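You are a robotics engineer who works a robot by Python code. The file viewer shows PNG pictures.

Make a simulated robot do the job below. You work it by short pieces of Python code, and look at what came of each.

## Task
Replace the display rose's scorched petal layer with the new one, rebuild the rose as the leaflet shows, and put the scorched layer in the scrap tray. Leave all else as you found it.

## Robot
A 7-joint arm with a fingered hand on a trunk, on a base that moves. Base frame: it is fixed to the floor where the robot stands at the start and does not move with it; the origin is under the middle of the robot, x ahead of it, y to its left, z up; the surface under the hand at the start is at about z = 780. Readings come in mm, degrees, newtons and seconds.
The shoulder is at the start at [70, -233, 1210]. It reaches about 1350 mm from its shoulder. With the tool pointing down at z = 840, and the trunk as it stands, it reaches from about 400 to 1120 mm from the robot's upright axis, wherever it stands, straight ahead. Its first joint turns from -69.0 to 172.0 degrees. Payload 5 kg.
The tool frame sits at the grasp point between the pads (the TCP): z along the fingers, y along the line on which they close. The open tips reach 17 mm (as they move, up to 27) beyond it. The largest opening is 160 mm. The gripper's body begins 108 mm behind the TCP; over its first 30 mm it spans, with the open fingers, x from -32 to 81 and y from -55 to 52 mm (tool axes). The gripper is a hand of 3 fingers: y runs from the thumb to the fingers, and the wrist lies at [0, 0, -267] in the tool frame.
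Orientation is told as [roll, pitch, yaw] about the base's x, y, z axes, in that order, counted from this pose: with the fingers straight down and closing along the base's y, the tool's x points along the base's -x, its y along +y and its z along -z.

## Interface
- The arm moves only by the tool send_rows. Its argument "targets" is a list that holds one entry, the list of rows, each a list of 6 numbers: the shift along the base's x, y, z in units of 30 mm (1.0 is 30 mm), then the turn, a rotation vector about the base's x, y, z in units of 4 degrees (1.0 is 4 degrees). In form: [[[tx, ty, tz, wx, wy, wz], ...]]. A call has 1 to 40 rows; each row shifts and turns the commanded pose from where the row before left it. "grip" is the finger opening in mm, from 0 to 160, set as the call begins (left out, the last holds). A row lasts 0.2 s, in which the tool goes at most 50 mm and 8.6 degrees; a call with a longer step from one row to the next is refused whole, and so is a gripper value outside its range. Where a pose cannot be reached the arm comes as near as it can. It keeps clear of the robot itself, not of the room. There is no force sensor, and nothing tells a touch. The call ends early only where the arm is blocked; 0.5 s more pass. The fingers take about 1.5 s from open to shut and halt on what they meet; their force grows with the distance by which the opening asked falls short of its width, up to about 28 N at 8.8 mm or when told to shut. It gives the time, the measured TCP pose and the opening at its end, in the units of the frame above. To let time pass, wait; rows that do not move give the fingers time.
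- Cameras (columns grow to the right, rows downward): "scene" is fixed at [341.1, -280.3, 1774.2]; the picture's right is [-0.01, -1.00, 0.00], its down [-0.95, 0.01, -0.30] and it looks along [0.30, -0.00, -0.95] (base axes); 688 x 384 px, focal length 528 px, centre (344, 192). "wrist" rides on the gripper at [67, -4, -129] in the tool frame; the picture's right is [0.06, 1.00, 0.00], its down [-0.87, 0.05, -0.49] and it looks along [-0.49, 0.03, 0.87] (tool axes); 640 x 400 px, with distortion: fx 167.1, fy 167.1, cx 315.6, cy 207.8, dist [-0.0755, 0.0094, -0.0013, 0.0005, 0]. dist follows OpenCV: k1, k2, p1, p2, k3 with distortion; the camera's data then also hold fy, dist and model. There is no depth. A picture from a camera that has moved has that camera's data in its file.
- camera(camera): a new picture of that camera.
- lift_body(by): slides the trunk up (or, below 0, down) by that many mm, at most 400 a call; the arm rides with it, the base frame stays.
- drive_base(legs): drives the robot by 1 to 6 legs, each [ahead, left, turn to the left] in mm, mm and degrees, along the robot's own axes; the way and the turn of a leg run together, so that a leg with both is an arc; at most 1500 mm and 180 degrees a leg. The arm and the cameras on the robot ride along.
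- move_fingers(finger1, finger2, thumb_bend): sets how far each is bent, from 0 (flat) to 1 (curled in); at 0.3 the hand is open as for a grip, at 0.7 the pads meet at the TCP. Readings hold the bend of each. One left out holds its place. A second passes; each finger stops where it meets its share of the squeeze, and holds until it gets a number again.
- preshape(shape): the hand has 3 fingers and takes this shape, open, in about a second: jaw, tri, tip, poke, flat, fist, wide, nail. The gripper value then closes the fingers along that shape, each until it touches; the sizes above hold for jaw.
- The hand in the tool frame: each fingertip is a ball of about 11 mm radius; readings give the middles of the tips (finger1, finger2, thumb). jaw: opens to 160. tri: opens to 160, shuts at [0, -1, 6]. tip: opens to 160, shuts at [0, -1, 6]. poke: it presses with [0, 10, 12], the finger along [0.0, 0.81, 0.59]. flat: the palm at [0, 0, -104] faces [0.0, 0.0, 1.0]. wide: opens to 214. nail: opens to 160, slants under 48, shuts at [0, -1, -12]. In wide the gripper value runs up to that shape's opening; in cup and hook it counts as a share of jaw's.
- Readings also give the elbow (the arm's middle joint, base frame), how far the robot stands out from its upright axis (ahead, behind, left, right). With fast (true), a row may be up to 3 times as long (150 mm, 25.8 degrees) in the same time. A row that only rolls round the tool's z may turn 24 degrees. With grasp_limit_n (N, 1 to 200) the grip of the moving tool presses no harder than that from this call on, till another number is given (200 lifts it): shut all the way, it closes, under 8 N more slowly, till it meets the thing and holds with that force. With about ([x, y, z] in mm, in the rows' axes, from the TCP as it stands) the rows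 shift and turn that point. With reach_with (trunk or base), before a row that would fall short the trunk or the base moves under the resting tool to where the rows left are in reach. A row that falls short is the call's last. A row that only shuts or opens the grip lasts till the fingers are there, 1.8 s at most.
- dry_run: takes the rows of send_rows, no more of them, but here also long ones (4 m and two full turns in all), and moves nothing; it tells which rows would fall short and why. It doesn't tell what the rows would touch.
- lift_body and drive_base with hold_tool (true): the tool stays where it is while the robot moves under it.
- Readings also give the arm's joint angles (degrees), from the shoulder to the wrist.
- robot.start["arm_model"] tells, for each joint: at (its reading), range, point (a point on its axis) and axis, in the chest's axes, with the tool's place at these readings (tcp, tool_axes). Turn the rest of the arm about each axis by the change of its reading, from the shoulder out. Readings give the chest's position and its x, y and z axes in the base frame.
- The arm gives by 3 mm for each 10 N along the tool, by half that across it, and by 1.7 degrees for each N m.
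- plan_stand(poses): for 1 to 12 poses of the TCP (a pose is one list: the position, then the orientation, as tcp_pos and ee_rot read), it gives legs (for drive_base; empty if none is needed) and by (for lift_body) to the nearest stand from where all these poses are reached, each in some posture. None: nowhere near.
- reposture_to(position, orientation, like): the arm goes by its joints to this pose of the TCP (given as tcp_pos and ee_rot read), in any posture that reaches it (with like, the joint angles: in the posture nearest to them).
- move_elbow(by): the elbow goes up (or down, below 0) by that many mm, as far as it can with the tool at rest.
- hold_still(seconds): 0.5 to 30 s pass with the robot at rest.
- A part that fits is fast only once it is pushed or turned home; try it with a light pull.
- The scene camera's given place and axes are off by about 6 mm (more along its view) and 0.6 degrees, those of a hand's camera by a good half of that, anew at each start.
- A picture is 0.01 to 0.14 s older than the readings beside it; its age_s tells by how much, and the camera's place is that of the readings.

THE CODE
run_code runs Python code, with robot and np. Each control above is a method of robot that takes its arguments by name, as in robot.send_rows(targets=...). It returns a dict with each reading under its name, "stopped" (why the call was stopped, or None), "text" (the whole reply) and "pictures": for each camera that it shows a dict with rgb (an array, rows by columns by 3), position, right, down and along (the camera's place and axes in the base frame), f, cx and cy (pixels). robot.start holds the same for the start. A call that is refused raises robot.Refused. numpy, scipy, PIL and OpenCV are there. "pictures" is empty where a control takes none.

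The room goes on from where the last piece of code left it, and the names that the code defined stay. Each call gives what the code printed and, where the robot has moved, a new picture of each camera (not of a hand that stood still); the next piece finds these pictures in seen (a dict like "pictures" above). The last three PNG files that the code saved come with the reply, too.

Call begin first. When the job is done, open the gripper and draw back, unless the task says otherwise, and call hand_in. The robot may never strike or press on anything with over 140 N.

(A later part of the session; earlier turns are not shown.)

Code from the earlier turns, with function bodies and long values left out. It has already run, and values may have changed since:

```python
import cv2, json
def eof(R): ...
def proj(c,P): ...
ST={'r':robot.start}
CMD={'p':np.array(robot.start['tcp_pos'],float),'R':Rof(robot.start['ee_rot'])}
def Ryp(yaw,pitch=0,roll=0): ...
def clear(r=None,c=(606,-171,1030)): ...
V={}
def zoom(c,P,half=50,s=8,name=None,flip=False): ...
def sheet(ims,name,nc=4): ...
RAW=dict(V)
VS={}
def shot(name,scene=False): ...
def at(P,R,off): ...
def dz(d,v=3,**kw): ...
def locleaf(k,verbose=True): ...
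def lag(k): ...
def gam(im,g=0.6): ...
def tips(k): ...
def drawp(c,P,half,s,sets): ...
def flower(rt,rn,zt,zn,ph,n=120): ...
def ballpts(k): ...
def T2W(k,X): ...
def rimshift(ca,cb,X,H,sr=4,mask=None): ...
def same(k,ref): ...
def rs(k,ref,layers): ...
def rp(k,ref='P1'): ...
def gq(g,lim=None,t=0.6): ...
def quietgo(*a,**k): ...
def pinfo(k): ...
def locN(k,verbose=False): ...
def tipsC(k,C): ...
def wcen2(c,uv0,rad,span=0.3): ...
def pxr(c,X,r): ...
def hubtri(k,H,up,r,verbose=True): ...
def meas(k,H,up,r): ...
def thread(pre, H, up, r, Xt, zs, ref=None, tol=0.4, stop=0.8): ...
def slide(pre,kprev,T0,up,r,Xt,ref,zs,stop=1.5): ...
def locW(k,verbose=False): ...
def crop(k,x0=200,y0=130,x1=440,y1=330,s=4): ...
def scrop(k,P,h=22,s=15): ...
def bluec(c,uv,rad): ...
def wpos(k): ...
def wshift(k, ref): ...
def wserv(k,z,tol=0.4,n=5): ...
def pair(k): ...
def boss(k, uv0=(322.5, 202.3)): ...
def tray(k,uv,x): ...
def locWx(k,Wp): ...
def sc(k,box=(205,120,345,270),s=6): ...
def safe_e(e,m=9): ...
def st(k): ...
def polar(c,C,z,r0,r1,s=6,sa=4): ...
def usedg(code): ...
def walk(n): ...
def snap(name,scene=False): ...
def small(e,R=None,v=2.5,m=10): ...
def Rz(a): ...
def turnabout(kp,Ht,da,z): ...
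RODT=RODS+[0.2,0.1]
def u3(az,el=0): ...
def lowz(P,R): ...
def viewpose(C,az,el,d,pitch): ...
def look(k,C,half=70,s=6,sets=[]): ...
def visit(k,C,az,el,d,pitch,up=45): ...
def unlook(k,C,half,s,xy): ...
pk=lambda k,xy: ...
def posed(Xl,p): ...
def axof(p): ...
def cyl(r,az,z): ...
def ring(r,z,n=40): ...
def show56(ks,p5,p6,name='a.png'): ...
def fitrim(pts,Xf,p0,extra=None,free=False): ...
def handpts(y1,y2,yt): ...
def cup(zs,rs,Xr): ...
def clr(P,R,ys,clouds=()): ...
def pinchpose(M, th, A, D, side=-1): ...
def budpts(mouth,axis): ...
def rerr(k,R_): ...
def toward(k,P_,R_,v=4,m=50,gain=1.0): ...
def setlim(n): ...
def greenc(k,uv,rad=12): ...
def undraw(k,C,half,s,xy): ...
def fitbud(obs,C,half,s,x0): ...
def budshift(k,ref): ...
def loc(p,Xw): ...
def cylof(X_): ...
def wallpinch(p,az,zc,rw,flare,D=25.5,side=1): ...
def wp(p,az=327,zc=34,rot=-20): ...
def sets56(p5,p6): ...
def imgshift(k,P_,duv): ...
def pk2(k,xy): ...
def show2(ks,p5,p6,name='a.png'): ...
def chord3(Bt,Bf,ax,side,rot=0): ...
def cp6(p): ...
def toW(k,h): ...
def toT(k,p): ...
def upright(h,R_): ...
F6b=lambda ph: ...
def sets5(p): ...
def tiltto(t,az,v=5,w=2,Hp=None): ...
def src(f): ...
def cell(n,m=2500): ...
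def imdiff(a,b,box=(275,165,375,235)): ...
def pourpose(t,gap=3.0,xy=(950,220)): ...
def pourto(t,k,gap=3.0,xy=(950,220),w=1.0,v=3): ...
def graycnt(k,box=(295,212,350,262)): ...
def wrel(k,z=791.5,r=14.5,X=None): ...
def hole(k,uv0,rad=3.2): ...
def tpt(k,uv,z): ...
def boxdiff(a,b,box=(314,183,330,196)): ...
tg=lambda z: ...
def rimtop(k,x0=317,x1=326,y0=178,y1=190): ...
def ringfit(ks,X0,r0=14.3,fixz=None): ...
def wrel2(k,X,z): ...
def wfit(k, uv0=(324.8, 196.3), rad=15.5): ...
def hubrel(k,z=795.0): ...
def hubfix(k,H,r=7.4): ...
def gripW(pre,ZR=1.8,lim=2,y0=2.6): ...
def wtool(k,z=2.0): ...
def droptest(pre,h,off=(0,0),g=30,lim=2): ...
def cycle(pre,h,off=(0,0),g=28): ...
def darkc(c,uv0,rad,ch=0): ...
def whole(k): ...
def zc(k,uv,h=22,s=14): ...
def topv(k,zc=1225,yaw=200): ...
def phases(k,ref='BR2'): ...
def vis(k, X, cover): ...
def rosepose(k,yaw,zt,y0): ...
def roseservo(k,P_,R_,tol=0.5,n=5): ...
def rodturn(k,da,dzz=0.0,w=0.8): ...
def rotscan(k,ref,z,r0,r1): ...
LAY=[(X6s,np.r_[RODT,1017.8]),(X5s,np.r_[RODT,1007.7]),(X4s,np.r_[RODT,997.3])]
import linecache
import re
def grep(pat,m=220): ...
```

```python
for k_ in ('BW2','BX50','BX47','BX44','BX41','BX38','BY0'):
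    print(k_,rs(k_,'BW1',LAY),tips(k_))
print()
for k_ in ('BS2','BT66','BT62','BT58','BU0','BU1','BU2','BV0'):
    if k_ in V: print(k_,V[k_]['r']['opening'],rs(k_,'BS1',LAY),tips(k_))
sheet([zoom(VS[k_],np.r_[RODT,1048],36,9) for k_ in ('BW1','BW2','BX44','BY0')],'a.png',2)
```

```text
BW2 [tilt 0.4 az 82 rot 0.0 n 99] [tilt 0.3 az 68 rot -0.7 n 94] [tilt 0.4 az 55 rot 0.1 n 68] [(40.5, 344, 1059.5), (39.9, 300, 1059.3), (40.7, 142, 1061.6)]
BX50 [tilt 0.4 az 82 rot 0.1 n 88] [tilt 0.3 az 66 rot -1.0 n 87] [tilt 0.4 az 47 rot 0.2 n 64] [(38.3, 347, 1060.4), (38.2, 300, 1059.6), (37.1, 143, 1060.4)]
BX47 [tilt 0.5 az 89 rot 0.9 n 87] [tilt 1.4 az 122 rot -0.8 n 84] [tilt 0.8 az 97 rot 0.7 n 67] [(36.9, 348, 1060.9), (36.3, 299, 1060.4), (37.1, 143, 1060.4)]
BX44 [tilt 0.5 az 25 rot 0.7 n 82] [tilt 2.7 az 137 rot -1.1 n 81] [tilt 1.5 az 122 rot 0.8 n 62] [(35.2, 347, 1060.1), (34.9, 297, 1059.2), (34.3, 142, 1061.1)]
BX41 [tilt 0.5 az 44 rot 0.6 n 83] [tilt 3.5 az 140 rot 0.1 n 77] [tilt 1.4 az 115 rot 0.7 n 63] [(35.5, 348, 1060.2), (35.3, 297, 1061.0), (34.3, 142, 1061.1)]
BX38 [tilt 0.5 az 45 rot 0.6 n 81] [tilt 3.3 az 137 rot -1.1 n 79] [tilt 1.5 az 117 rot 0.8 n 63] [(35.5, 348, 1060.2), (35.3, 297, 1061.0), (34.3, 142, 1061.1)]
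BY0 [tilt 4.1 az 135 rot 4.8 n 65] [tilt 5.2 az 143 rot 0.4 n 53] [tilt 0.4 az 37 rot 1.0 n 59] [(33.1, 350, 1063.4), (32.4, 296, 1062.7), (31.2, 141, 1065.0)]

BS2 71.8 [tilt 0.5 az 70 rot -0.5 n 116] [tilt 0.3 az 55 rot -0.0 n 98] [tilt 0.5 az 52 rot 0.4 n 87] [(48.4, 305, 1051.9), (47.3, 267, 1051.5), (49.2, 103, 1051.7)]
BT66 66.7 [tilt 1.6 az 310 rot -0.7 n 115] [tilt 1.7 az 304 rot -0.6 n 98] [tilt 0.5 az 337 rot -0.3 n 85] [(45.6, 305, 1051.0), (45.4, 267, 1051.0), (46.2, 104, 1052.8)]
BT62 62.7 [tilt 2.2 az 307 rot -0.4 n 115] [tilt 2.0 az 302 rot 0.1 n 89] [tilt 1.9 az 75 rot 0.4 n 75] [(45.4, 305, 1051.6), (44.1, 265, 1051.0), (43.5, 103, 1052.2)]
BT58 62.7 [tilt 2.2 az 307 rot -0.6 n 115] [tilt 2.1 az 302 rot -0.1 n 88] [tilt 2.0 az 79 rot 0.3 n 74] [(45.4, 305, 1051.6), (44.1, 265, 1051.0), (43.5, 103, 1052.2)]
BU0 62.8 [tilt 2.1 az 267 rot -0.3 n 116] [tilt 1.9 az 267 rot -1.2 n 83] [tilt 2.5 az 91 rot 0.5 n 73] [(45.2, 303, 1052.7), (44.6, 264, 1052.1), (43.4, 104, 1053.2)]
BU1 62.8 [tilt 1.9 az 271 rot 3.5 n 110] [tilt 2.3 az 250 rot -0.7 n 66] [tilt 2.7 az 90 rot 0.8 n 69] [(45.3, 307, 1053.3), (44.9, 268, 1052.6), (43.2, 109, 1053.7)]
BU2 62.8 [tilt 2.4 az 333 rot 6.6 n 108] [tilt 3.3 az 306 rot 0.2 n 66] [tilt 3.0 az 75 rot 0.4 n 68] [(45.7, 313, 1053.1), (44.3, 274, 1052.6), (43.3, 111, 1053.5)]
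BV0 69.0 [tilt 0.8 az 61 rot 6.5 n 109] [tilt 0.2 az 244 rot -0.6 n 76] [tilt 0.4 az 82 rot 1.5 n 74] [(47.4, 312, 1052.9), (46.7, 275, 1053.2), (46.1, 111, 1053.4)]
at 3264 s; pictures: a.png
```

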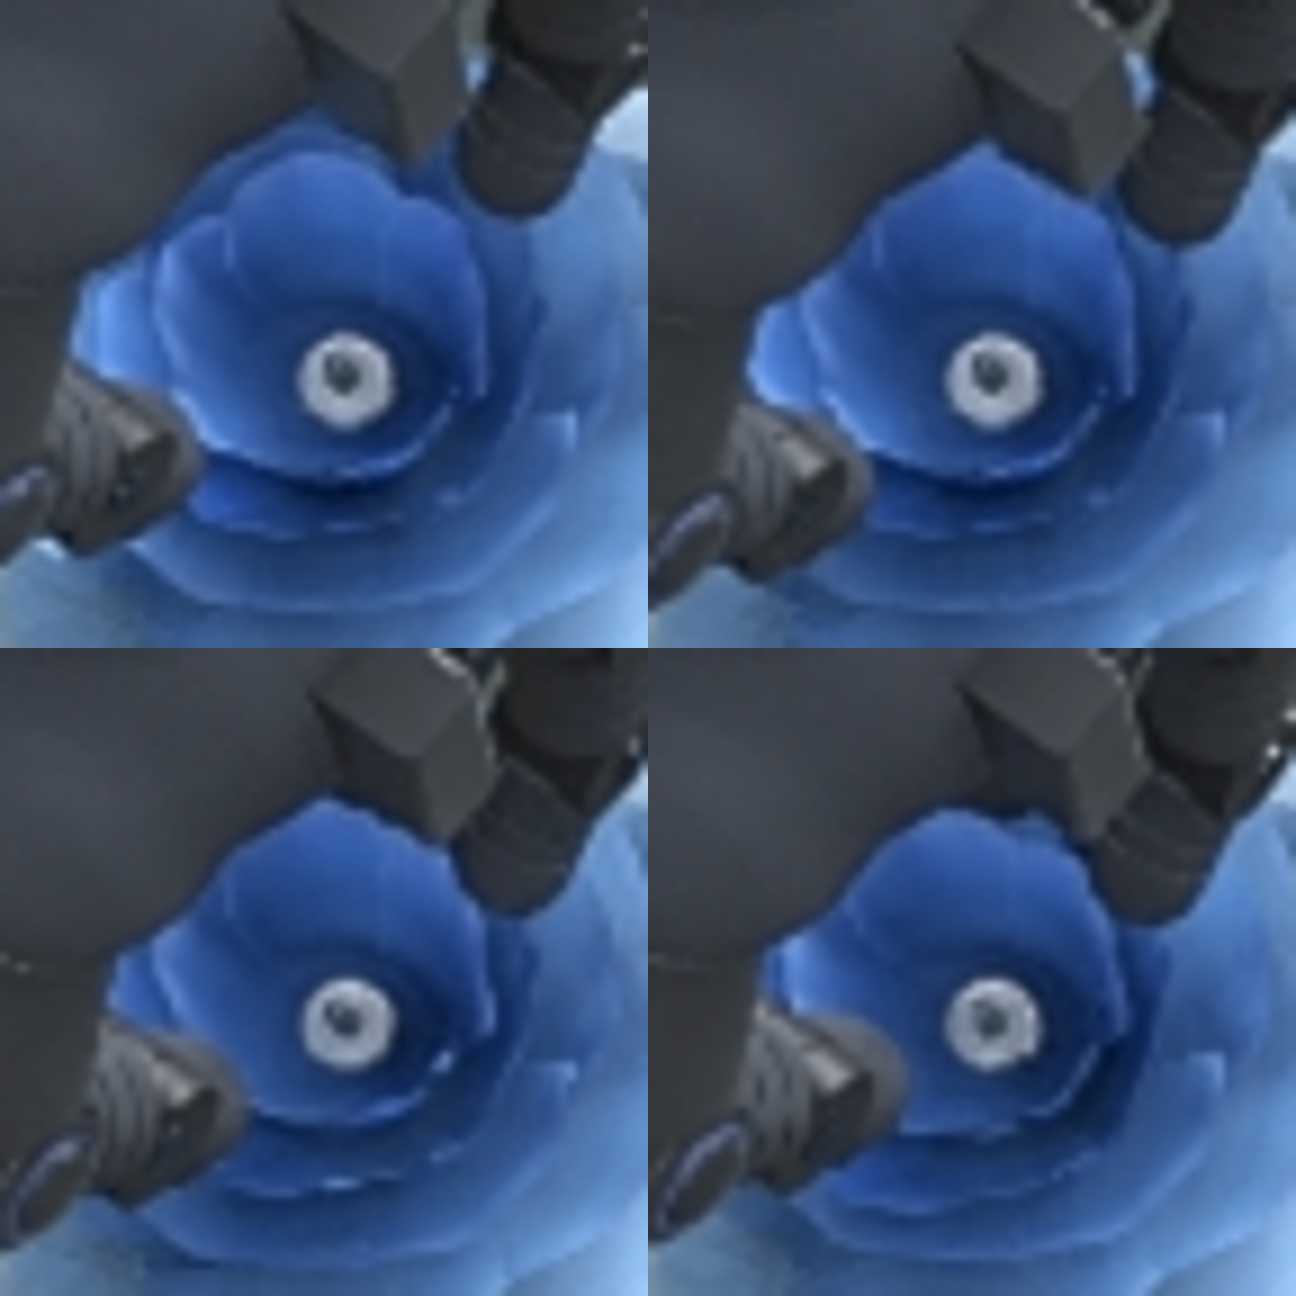

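```python
X6s=flower(27,25,43,36,85)+np.r_[RODT,1017.8]; X5s=flower(36.5,33,48,38,34.5)+np.r_[RODT,1007.7]; X4s=flower(47,43,49,38,72.5)+np.r_[RODT,997.3]
LAY=[(X6s,np.r_[RODT,1017.8]),(X5s,np.r_[RODT,1007.7]),(X4s,np.r_[RODT,997.3])]
print(robot.start['arm_model'][6] if isinstance(robot.start['arm_model'],list) else [ (k,(v[6] if hasattr(v,'__len__') and len(v)==7 else '')) for k,v in robot.start['arm_model'].items()])
print(V['BW2']['r']['joint angles'])
gq(56,200); P6t,R6t=rosepose('',235,1066.1,0.7)
quietgo(CMD['p']+P6t+[0,0,28]-V['BZ1']['tcp'],R6t@V['BZ1']['R'].T@CMD['R'],v=8,w=4); shot('CA0',True); lag('CA0'); print(V['CA0']['tcp']-P6t,ST['r']['joint angles'])
toward('CA0',P6t+[0,0,12],R6t,v=4,m=30); shot('CA1',True); lag('CA1'); toward('CA1',P6t+[0,0,3],R6t,v=2,m=14); roseservo('CA2',P6t,R6t)
print(rs('CA2','CA1',LAY),tips('CA2')); ims=[gam(crop('CA2',267,130,377,235,5),0.8)]
for g_ in (50,47,44,41):
    gq(g_,1.5,0.8); k_='CB%d'%g_; shot(k_,True); same(k_,'CA2'); print(g_,ST['r']['opening'],rs(k_,'CA2',LAY),tips(k_)); ims.append(gam(crop(k_,267,130,377,235,5),0.8))
    if ST['r']['opening']>g_+1.5: break
sheet(ims,'a.png',3)
```

```text
[('at', 40.27), ('range', [-172.0, 172.0]), ('point', [592.6, -503.9, 164.6]), ('axis', [0.0046, -0.0096, -0.9999]), ('slides', False), ('tcp', ''), ('tool_axes', '')]
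[120.8, 47.0, -127.5, 126.2, -67.1, 8.3, -158.3]
[ 0.15 -0.62 28.06] [123.0, 47.4, -126.1, 126.3, -69.0, 11.0, -160.9]
CA2 err [-0.05 -0.39 -0.31] it 2 [-0.09  0.11 -0.01]
[tilt 0.2 az 301 rot 0.1 n 104] [tilt 0.3 az 304 rot -0.3 n 89] [tilt 0.4 az 303 rot 0.1 n 64] [(41.0, 347, 1059.2), (40.4, 304, 1060.3), (38.8, 143, 1061.1)]
50 49.8 [tilt 0.0 az 120 rot 0.0 n 108] [tilt 0.0 az 80 rot 0.0 n 95] [tilt 0.0 az 160 rot -0.0 n 99] [(38.6, 350, 1059.9), (38.8, 303, 1060.9), (36.7, 144, 1062.2)]
47 46.6 [tilt 0.7 az 126 rot 0.1 n 99] [tilt 0.6 az 123 rot 0.3 n 83] [tilt 0.4 az 124 rot 0.0 n 84] [(37.2, 350, 1058.9), (36.3, 303, 1060.5), (36.1, 143, 1062.0)]
44 43.1 [tilt 1.9 az 165 rot 2.6 n 91] [tilt 2.4 az 151 rot 0.8 n 73] [tilt 0.8 az 142 rot 0.4 n 72] [(35.3, 351, 1060.1), (35.8, 301, 1060.8), (34.2, 144, 1062.0)]
41 40.9 [tilt 2.1 az 170 rot 2.2 n 89] [tilt 4.1 az 160 rot 3.0 n 70] [tilt 0.8 az 158 rot 0.8 n 67] [(34.4, 353, 1059.5), (34.4, 300, 1060.9), (33.3, 145, 1060.6)]
at 3285 s; pictures: scene, wrist, a.png
```

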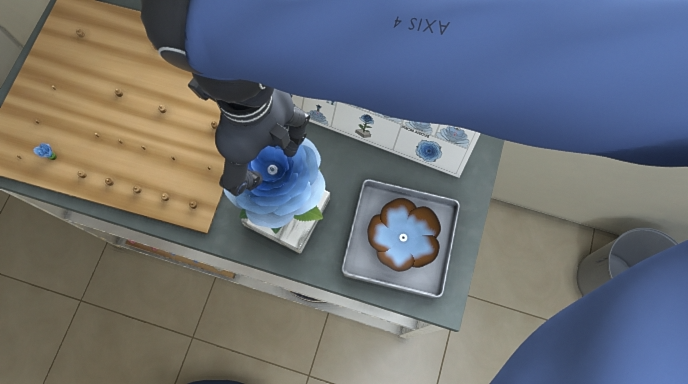

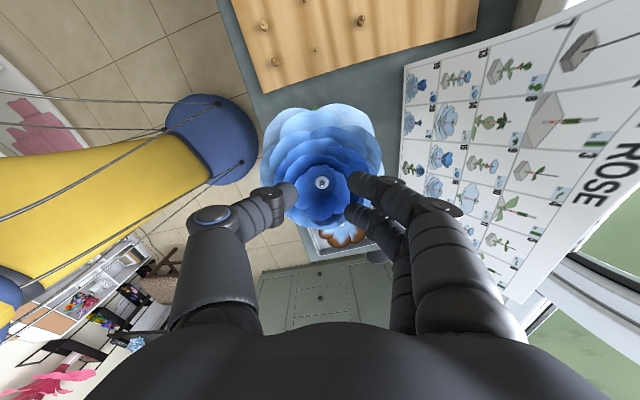

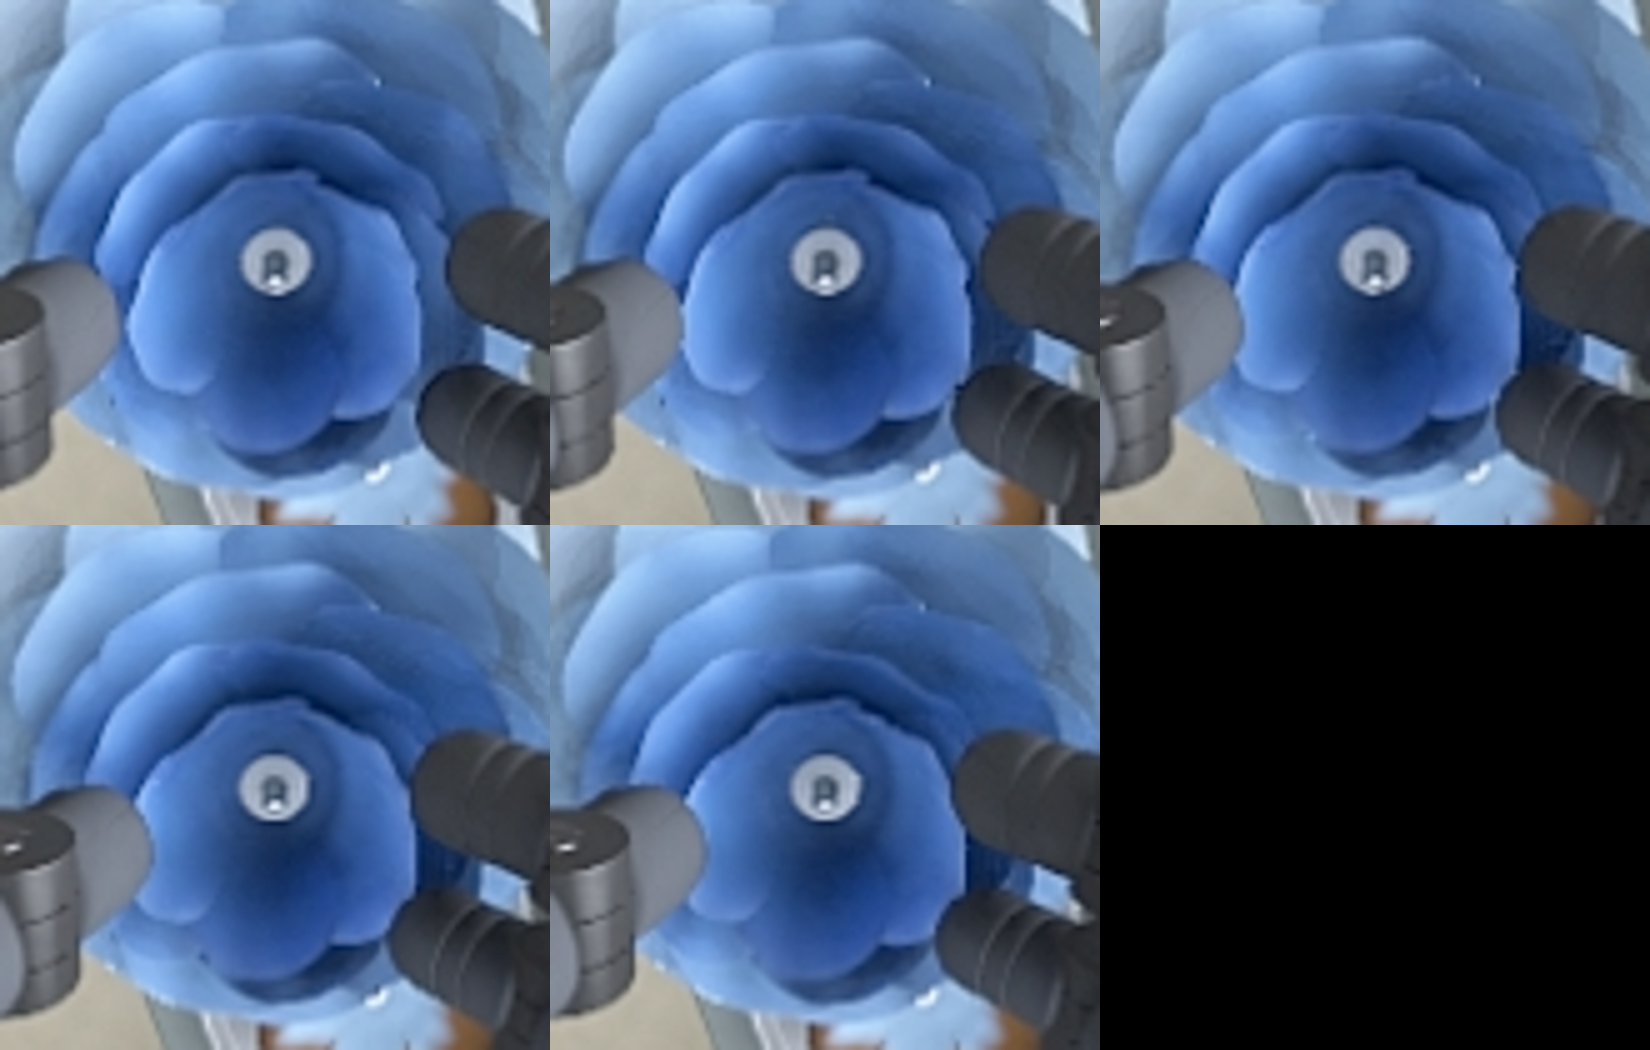

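```python
gq(37.5,1.5,0.8); k_='CB38'; shot(k_,True); same(k_,'CA2'); print(ST['r']['opening'],rs(k_,'CA2',LAY),tips(k_)); ims=[gam(crop(k_,267,130,377,235,7),0.8)]
if ST['r']['opening']>38.8:
    rodturn(k_,-3.0); shot('CC0',True); lag('CC0'); print(V['CC0']['tcp']-V['CA2']['tcp'],eof(V['CC0']['R'])[2]%360,ST['r']['opening'],rs('CC0','CA2',LAY),tips('CC0')); ims.append(gam(crop('CC0',267,130,377,235,7),0.8))
sheet(ims,'a.png',2)
```

```text
41.3 [tilt 3.7 az 162 rot 3.6 n 87] [tilt 4.3 az 143 rot 2.4 n 70] [tilt 0.6 az 158 rot 0.7 n 67] [(33.3, 353, 1059.6), (33.5, 301, 1060.7), (33.3, 145, 1060.6)]
[ 0.1  -0.14  0.55] 232.1409180066393 37.6 [tilt 4.4 az 143 rot 4.6 n 79] [tilt 4.7 az 147 rot 1.1 n 63] [tilt 0.7 az 154 rot 0.2 n 71] [(33.4, 350, 1060.0), (33.0, 296, 1059.6), (30.9, 142, 1062.2)]
at 3288 s; pictures: scene, wrist, a.png
```

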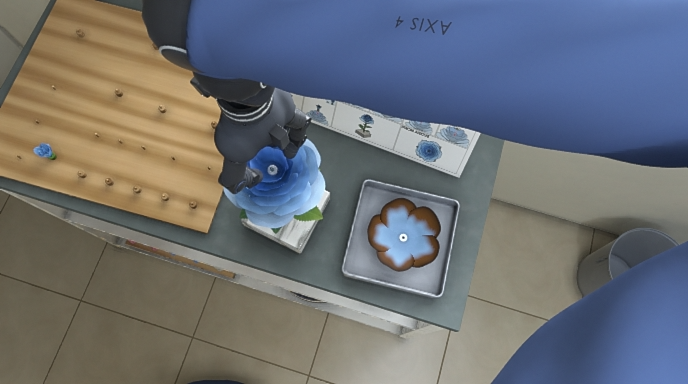

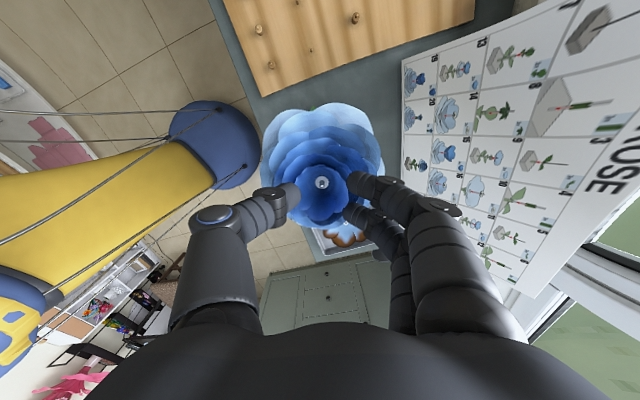

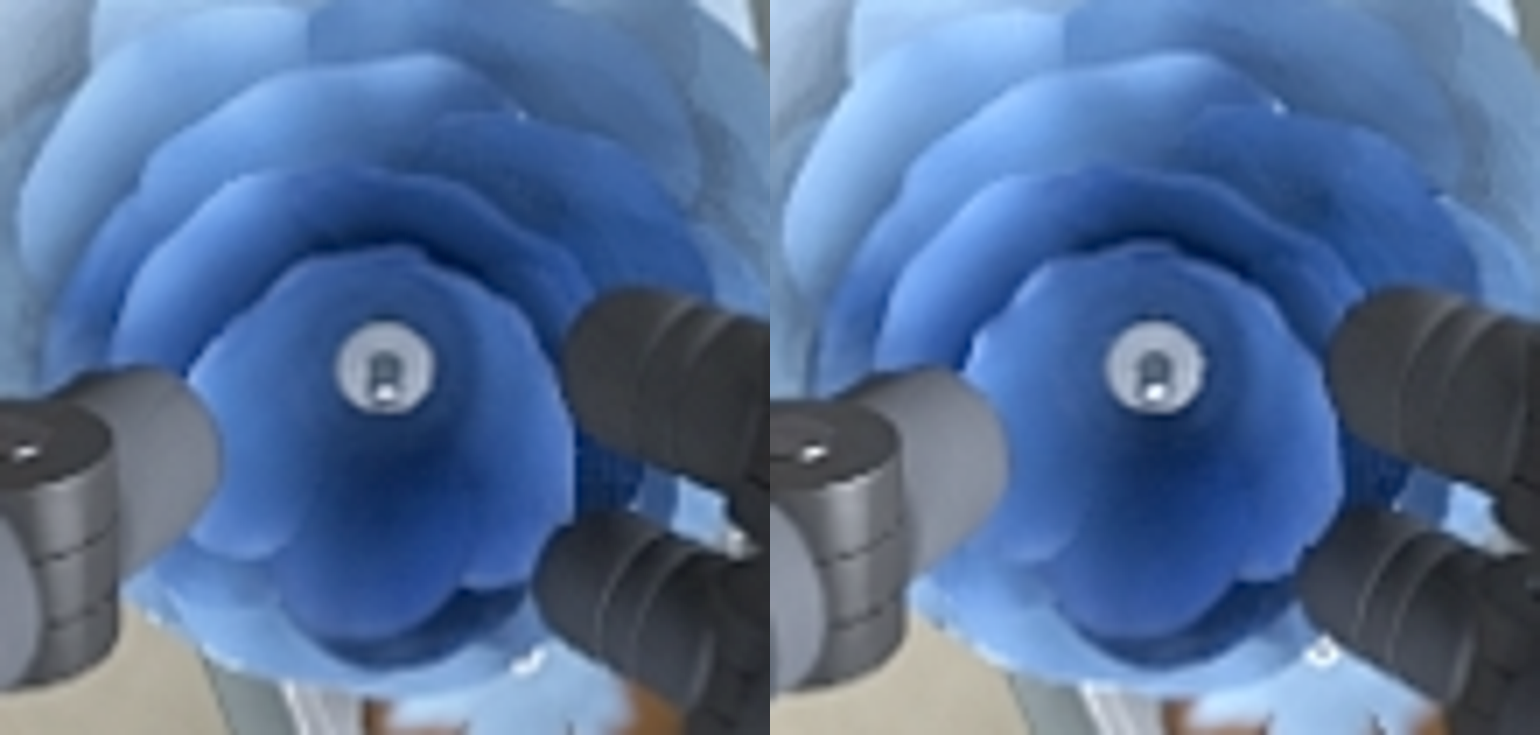

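```python
ims=[]
for g_ in (42,46,52):
    gq(g_,1.5,0.8); k_='CD%d'%g_; shot(k_,True); same(k_,'CC0'); print(g_,ST['r']['opening'],rs(k_,'CA2',LAY))
gq(58,200,0.6); small([0,0,8],v=1.5); dz(15,v=8,quiet=True); gq(130,200); topv('CD1',1228)
print([rotscan('CD1','BZ1',*a_) for a_ in ((1056,17,36),(1050,29,44),(1042,39,56))])
sheet([polar(V['CD1'],RODT,1056,15,50,s=7),polar(V['BZ1'],RODT,1056,15,50,s=7),polar(V['CD1'],RODT,1025,35,85,s=6)],'a.png',1)
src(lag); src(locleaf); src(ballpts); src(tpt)
```

```text
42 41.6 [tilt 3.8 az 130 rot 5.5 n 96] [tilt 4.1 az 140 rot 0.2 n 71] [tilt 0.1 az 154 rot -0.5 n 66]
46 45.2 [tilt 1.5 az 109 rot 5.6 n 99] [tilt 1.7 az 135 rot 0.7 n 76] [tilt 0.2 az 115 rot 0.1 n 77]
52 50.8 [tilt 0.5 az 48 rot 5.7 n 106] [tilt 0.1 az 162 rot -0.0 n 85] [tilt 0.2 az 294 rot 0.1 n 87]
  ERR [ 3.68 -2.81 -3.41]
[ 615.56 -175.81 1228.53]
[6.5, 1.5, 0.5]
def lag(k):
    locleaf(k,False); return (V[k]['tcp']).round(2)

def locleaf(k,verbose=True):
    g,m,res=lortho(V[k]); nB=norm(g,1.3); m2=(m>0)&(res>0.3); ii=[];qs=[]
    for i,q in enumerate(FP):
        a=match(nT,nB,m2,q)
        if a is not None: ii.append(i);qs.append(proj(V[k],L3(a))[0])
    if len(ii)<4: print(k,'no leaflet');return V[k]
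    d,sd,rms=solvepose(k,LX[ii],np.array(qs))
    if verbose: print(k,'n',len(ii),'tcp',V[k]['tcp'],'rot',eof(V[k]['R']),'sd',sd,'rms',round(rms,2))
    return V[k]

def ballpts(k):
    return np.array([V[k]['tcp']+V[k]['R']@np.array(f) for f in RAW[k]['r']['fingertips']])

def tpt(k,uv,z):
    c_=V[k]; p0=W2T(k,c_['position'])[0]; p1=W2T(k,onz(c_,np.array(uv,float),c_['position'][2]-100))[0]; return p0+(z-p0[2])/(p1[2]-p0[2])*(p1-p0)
at 3303 s; pictures: scene, wrist, a.png
```

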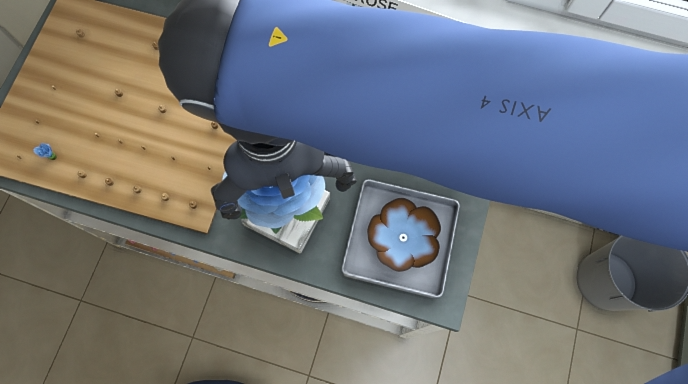

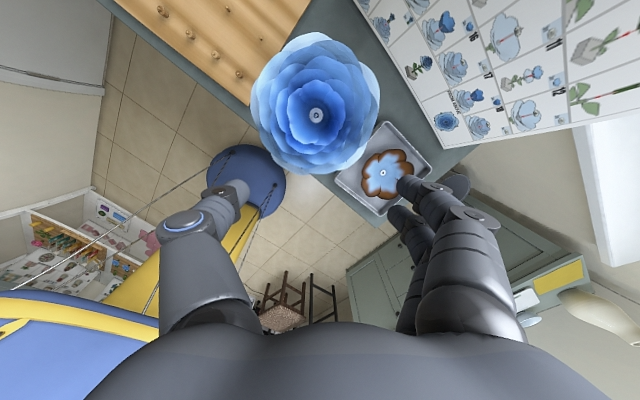

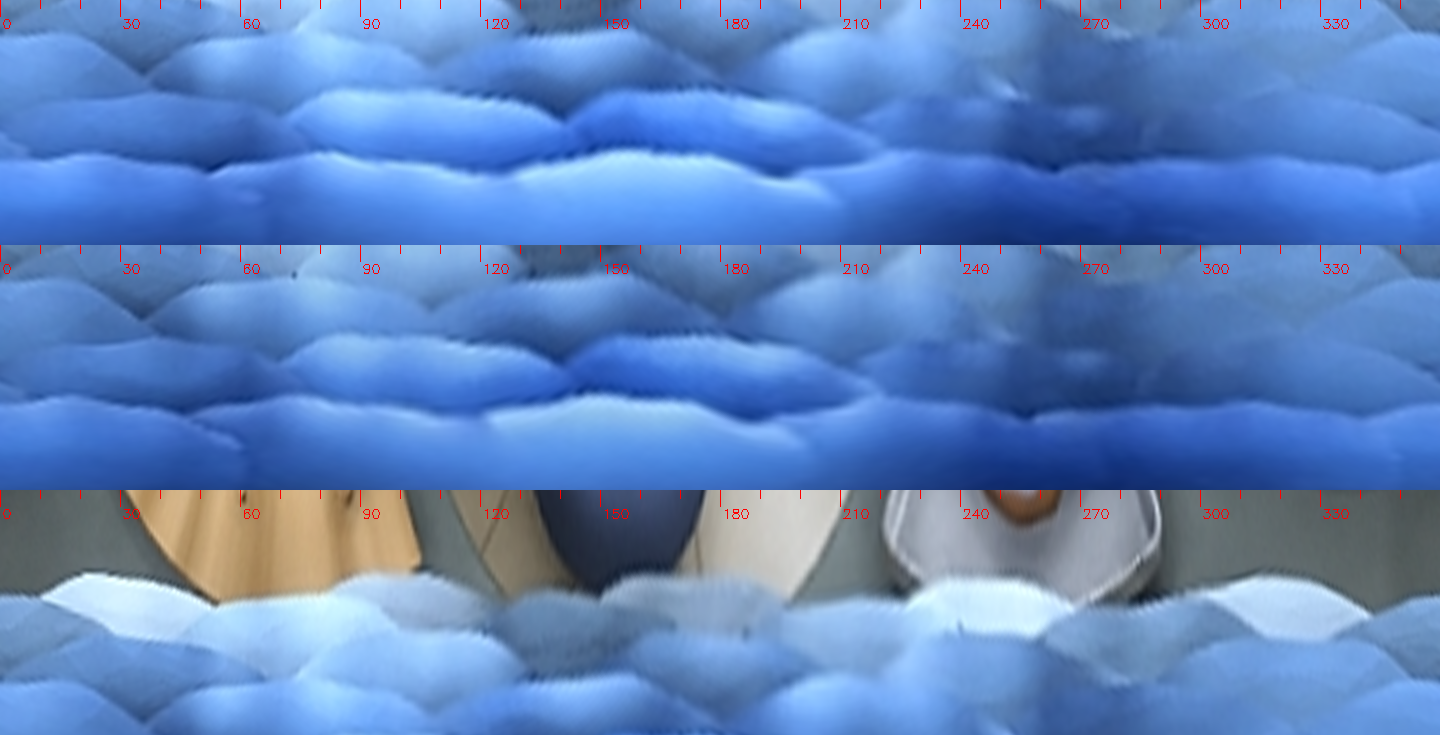

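```python
X6s=flower(27,25,43,36,90.8)+np.r_[RODT,1017.8]; X5s=flower(36.5,33,48,38,35.5)+np.r_[RODT,1007.7]
LAY=[(X6s,np.r_[RODT,1017.8]),(X5s,np.r_[RODT,1007.7]),(X4s,np.r_[RODT,997.3])]
gq(80,200); TB=np.array([0,-52.3,4.7]); Rth=Ryp(228)
def thpose(r_,az_,z_,R_=None):
    R_=Rth if R_ is None else R_
    return at(np.r_[RODT+r_*np.array([np.cos(np.radians(az_)),np.sin(np.radians(az_))]),z_],R_,TB)
def thpos(k):
    q_=T2W(k,TB)[0]; d_=q_[:2]-RODT; return np.round([np.hypot(*d_),np.degrees(np.arctan2(d_[1],d_[0]))%360,q_[2]],1)
print(thpose(0,0,1092),V['CD1']['tcp'],ST['r']['fingertips'])
quietgo(CMD['p']+thpose(0,0,1092)-V['CD1']['tcp'],Rth@V['CD1']['R'].T@CMD['R'],v=12,w=4); shot('CE0',True); lag('CE0'); print(thpos('CE0'),RAW['CE0']['tcp']-V['CE0']['tcp'],clear())
toward('CE0',thpose(0,0,1072),Rth,v=4,m=30); shot('CE1',True); lag('CE1'); print(thpos('CE1'),RAW['CE1']['tcp']-V['CE1']['tcp'])
sheet([drawp(V['CE1'],proj(V['CE1'],np.r_[RODT,1050])[0],60,7,[(X6s,(255,255,0))]),drawp(VS['CE1'],np.r_[RODT,1050],50,8,[])],'a.png',2)
```

```text
[ 653.52 -211.08 1096.7 ] [ 557.77 -206.35 1097.35] [[15.4, 49.7, 5.5], [-14.9, 49.8, 5.3], [-0.4, -51.3, 5.0]]
[   0.8   43.1 1091.9] [-0.25 -0.9  -0.5 ] [620, 432, 343, 289, 92]
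[   0.7  190.6 1072.3] [-0.25 -1.98  0.41]
at 3309 s; pictures: scene, wrist, a.png
```

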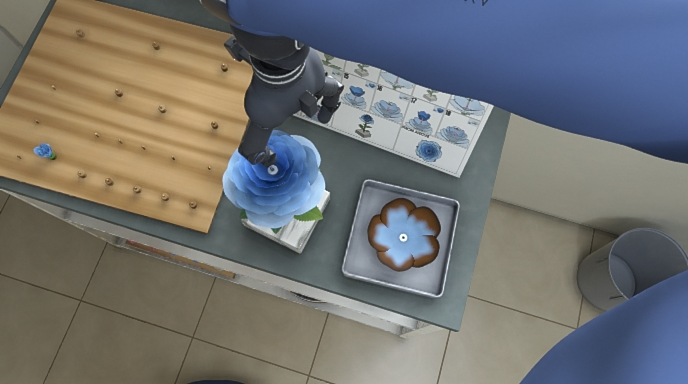

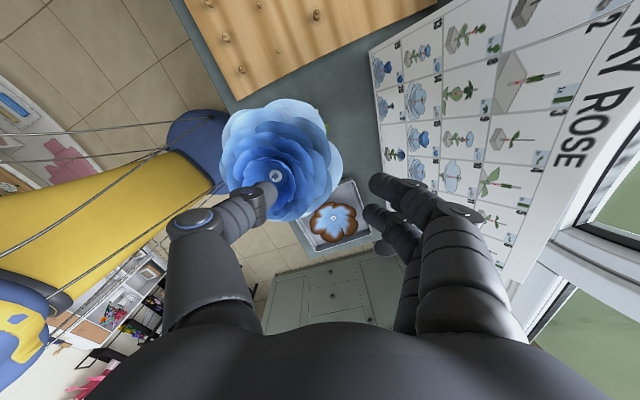

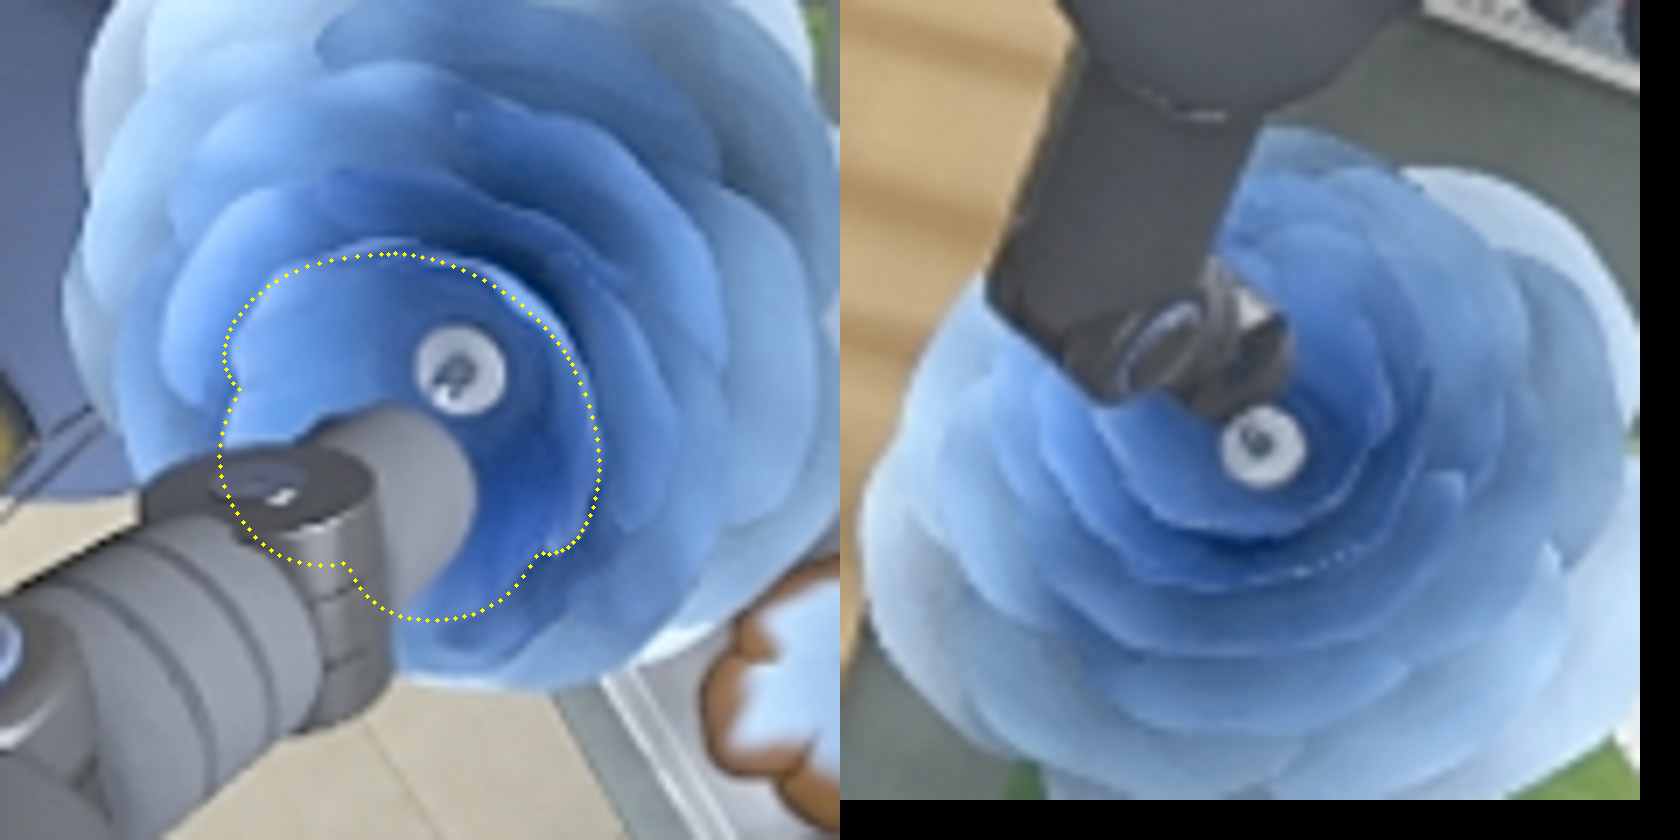

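```python
def bluemask(k):
    I=V[k]['rgb'].astype(float); m_=((I[...,2]-I[...,0])>35).astype(np.uint8); return cv2.erode(m_,np.ones((7,7),np.uint8))
def rsm(k,ref,layers=None):
    out=[]
    for X_,H_ in (LAY if layers is None else layers):
        ua=np.round(proj(V[ref],X_)).astype(int); ub=np.round(proj(V[k],X_)).astype(int)
        m_=(bluemask(ref)[ua[:,1],ua[:,0]]>0)&(bluemask(k)[ub[:,1],ub[:,0]]>0)
        out.append('[tilt %.1f az %.0f rot %.1f n %d]'%tuple(rimshift(V[ref],V[k],X_,H_,mask=m_)))
    return ' '.join(out)
def rosecrop(k,h=48,s=7): return drawp(V[k],proj(V[k],np.r_[RODT,1050])[0],h,s,[])
toward('CE1',thpose(4,343,1062),Rth,v=3,m=15); shot('CE2',True); lag('CE2'); print(thpos('CE2'),rsm('CE2','CE1'))
toward('CE2',thpose(6,343,1055),Rth,v=2,m=10); shot('CE3',True); lag('CE3'); print(thpos('CE3'),rsm('CE3','CE2'))
kp='CE3'; ims=[rosecrop(kp)]
for r_ in (9,11,13,15):
    toward(kp,thpose(r_,343,1055),Rth,v=1.5,m=5); kp='CF%d'%r_; shot(kp,True); lag(kp); o_=rsm(kp,'CE3'); print(thpos(kp),o_); ims.append(rosecrop(kp))
    if float(o_.split()[1])>1.5: break
sheet(ims[-4:],'a.png',2)
```

```text
[   4.5  341.9 1062.2] [tilt 0.6 az 18 rot 0.9 n 68] [tilt 0.4 az 33 rot -0.2 n 80] [tilt 0.3 az 30 rot 0.3 n 58]
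[   6.4  336.3 1054.6] [tilt 0.6 az 264 rot -0.7 n 74] [tilt 0.5 az 258 rot 0.6 n 78] [tilt 0.6 az 274 rot 0.2 n 61]
[   8.9  345.2 1054.9] [tilt 0.4 az 56 rot 0.7 n 72] [tilt 0.4 az 60 rot 0.1 n 80] [tilt 0.4 az 73 rot 0.2 n 60]
[  10.8  344.5 1054.6] [tilt 0.9 az 35 rot 0.8 n 56] [tilt 0.6 az 42 rot -0.0 n 76] [tilt 0.4 az 59 rot -0.1 n 60]
[  12.9  340.6 1054.7] [tilt 2.7 az 329 rot -0.6 n 44] [tilt 0.5 az 39 rot 0.6 n 79] [tilt 0.3 az 57 rot -0.1 n 63]
at 3317 s; pictures: scene, wrist, a.png
```

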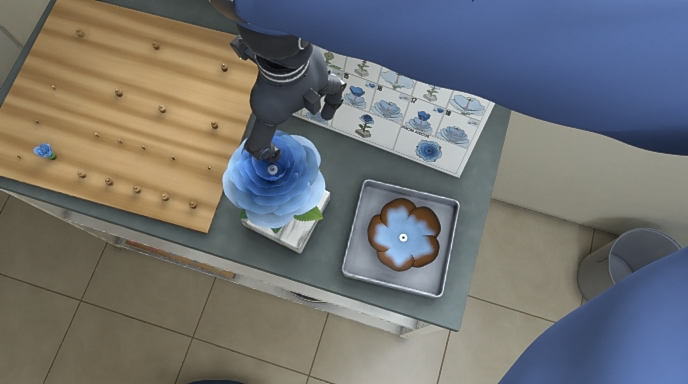

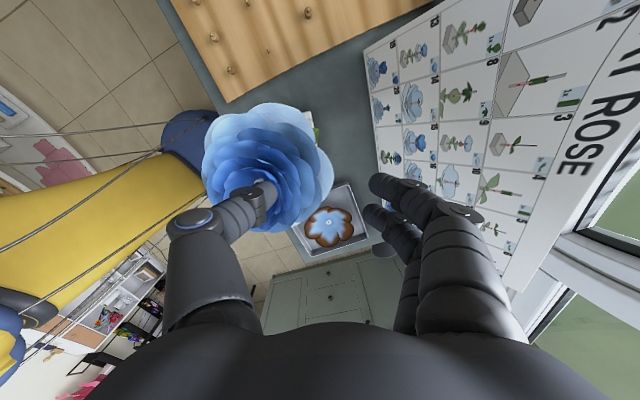

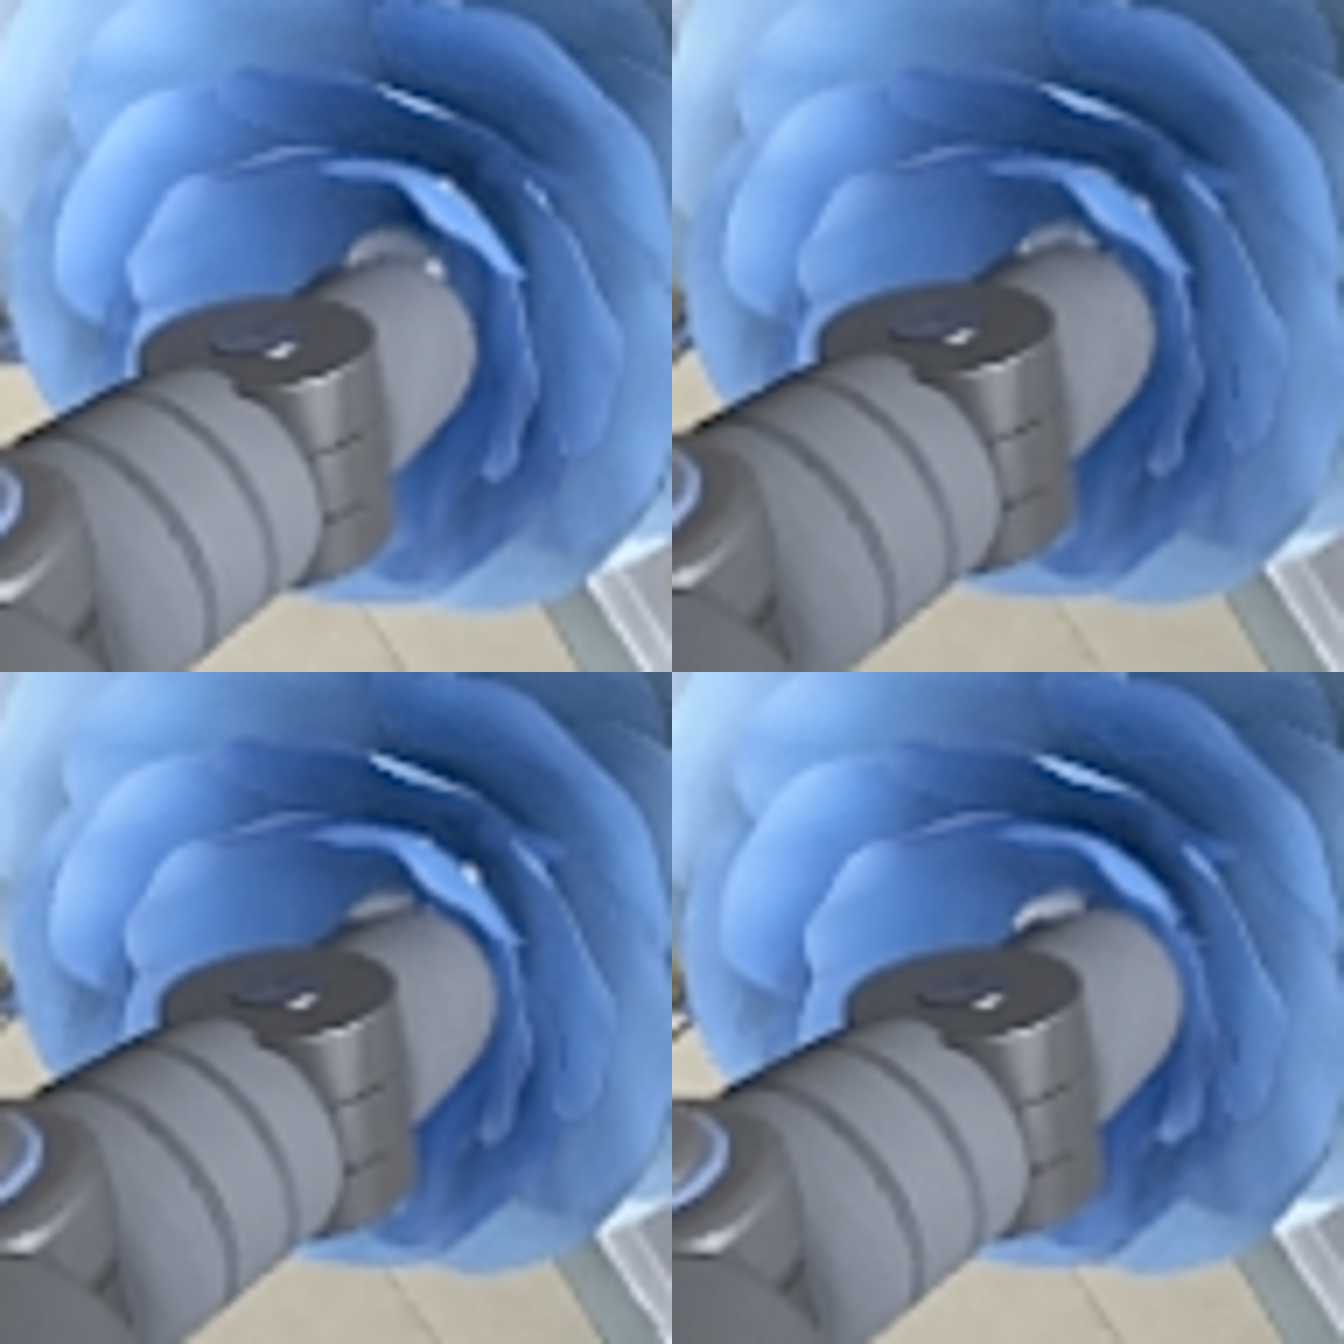

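```python
ims=[]
for az_ in (341,331,321,311):
    toward(kp,thpose(14,az_,1055),Rth,v=1.2,m=5); kp='CG%d'%az_; shot(kp,True); lag(kp); o_=rsm(kp,'CE3'); print(thpos(kp),o_); ims.append(rosecrop(kp))
    if float(o_.split()[5])<-14 or float(o_.split()[9])>2.5: break
sheet(ims[-4:],'a.png',2)
```

```text
[  14.4  341.6 1055.5] [tilt 3.8 az 331 rot -1.7 n 42] [tilt 0.4 az 1 rot 0.1 n 72] [tilt 0.2 az 23 rot -0.0 n 61]
[  14.5  329.3 1054.9] [tilt 3.4 az 286 rot -7.7 n 23] [tilt 0.3 az 4 rot 0.5 n 65] [tilt 0.2 az 359 rot -0.0 n 61]
[  13.4  323.3 1055.9] [tilt 3.1 az 274 rot -3.5 n 37] [tilt 0.5 az 309 rot -0.1 n 76] [tilt 0.5 az 294 rot -0.6 n 60]
[  14.4  309.  1054. ] [tilt 7.0 az 289 rot -1.9 n 19] [tilt 0.3 az 254 rot 0.0 n 65] [tilt 0.4 az 278 rot 0.4 n 59]
at 3323 s; pictures: scene, wrist, a.png
```

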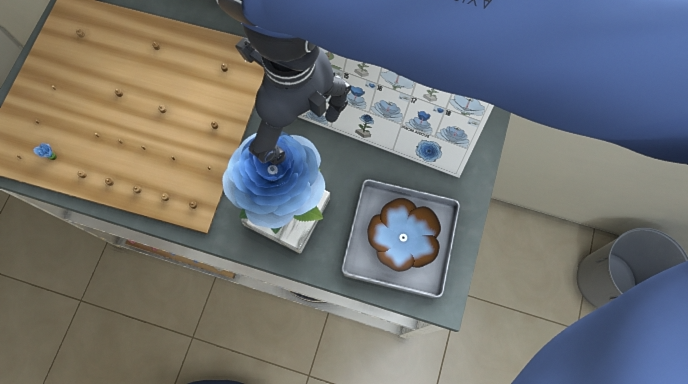

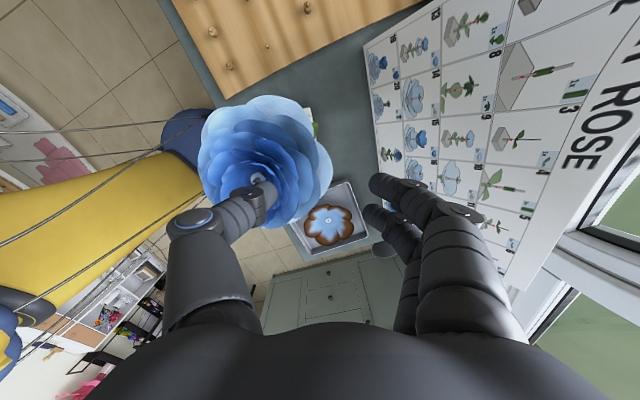

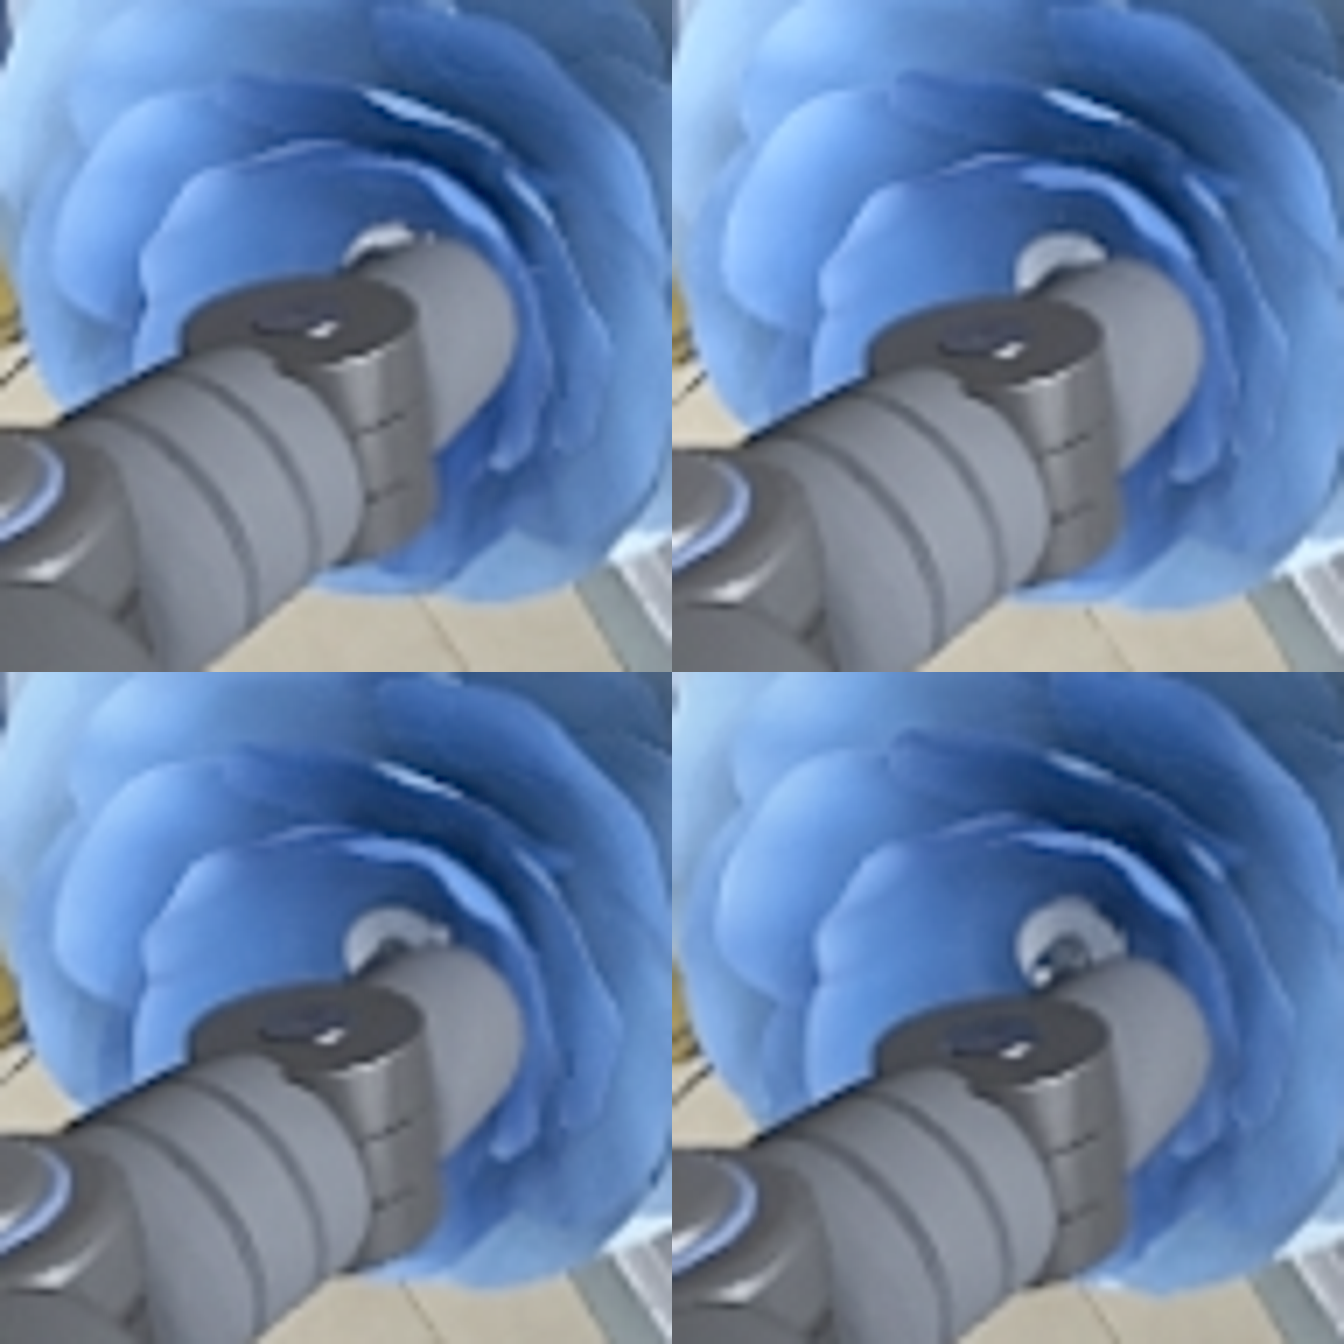

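```python
toward(kp,thpose(10,310,1055),Rth,v=1.2,m=6); shot('CH0',True); lag('CH0'); toward('CH0',thpose(6.4,336.3,1054.6),Rth,v=1.5,m=7); shot('CH1',True); lag('CH1'); print(thpos('CH1'),rsm('CH1','CE3'))
sheet([rosecrop('CE3'),rosecrop('CH1'),drawp(VS['CE3'],np.r_[RODT,1050],36,9,[]),drawp(VS['CH1'],np.r_[RODT,1050],36,9,[])],'a.png',2)
```

```text
[   6.2  338.2 1055.5] [tilt 0.7 az 111 rot -0.9 n 68] [tilt 0.2 az 26 rot 0.4 n 85] [tilt 0.2 az 1 rot -0.2 n 67]
at 3326 s; pictures: scene, wrist, a.png
```

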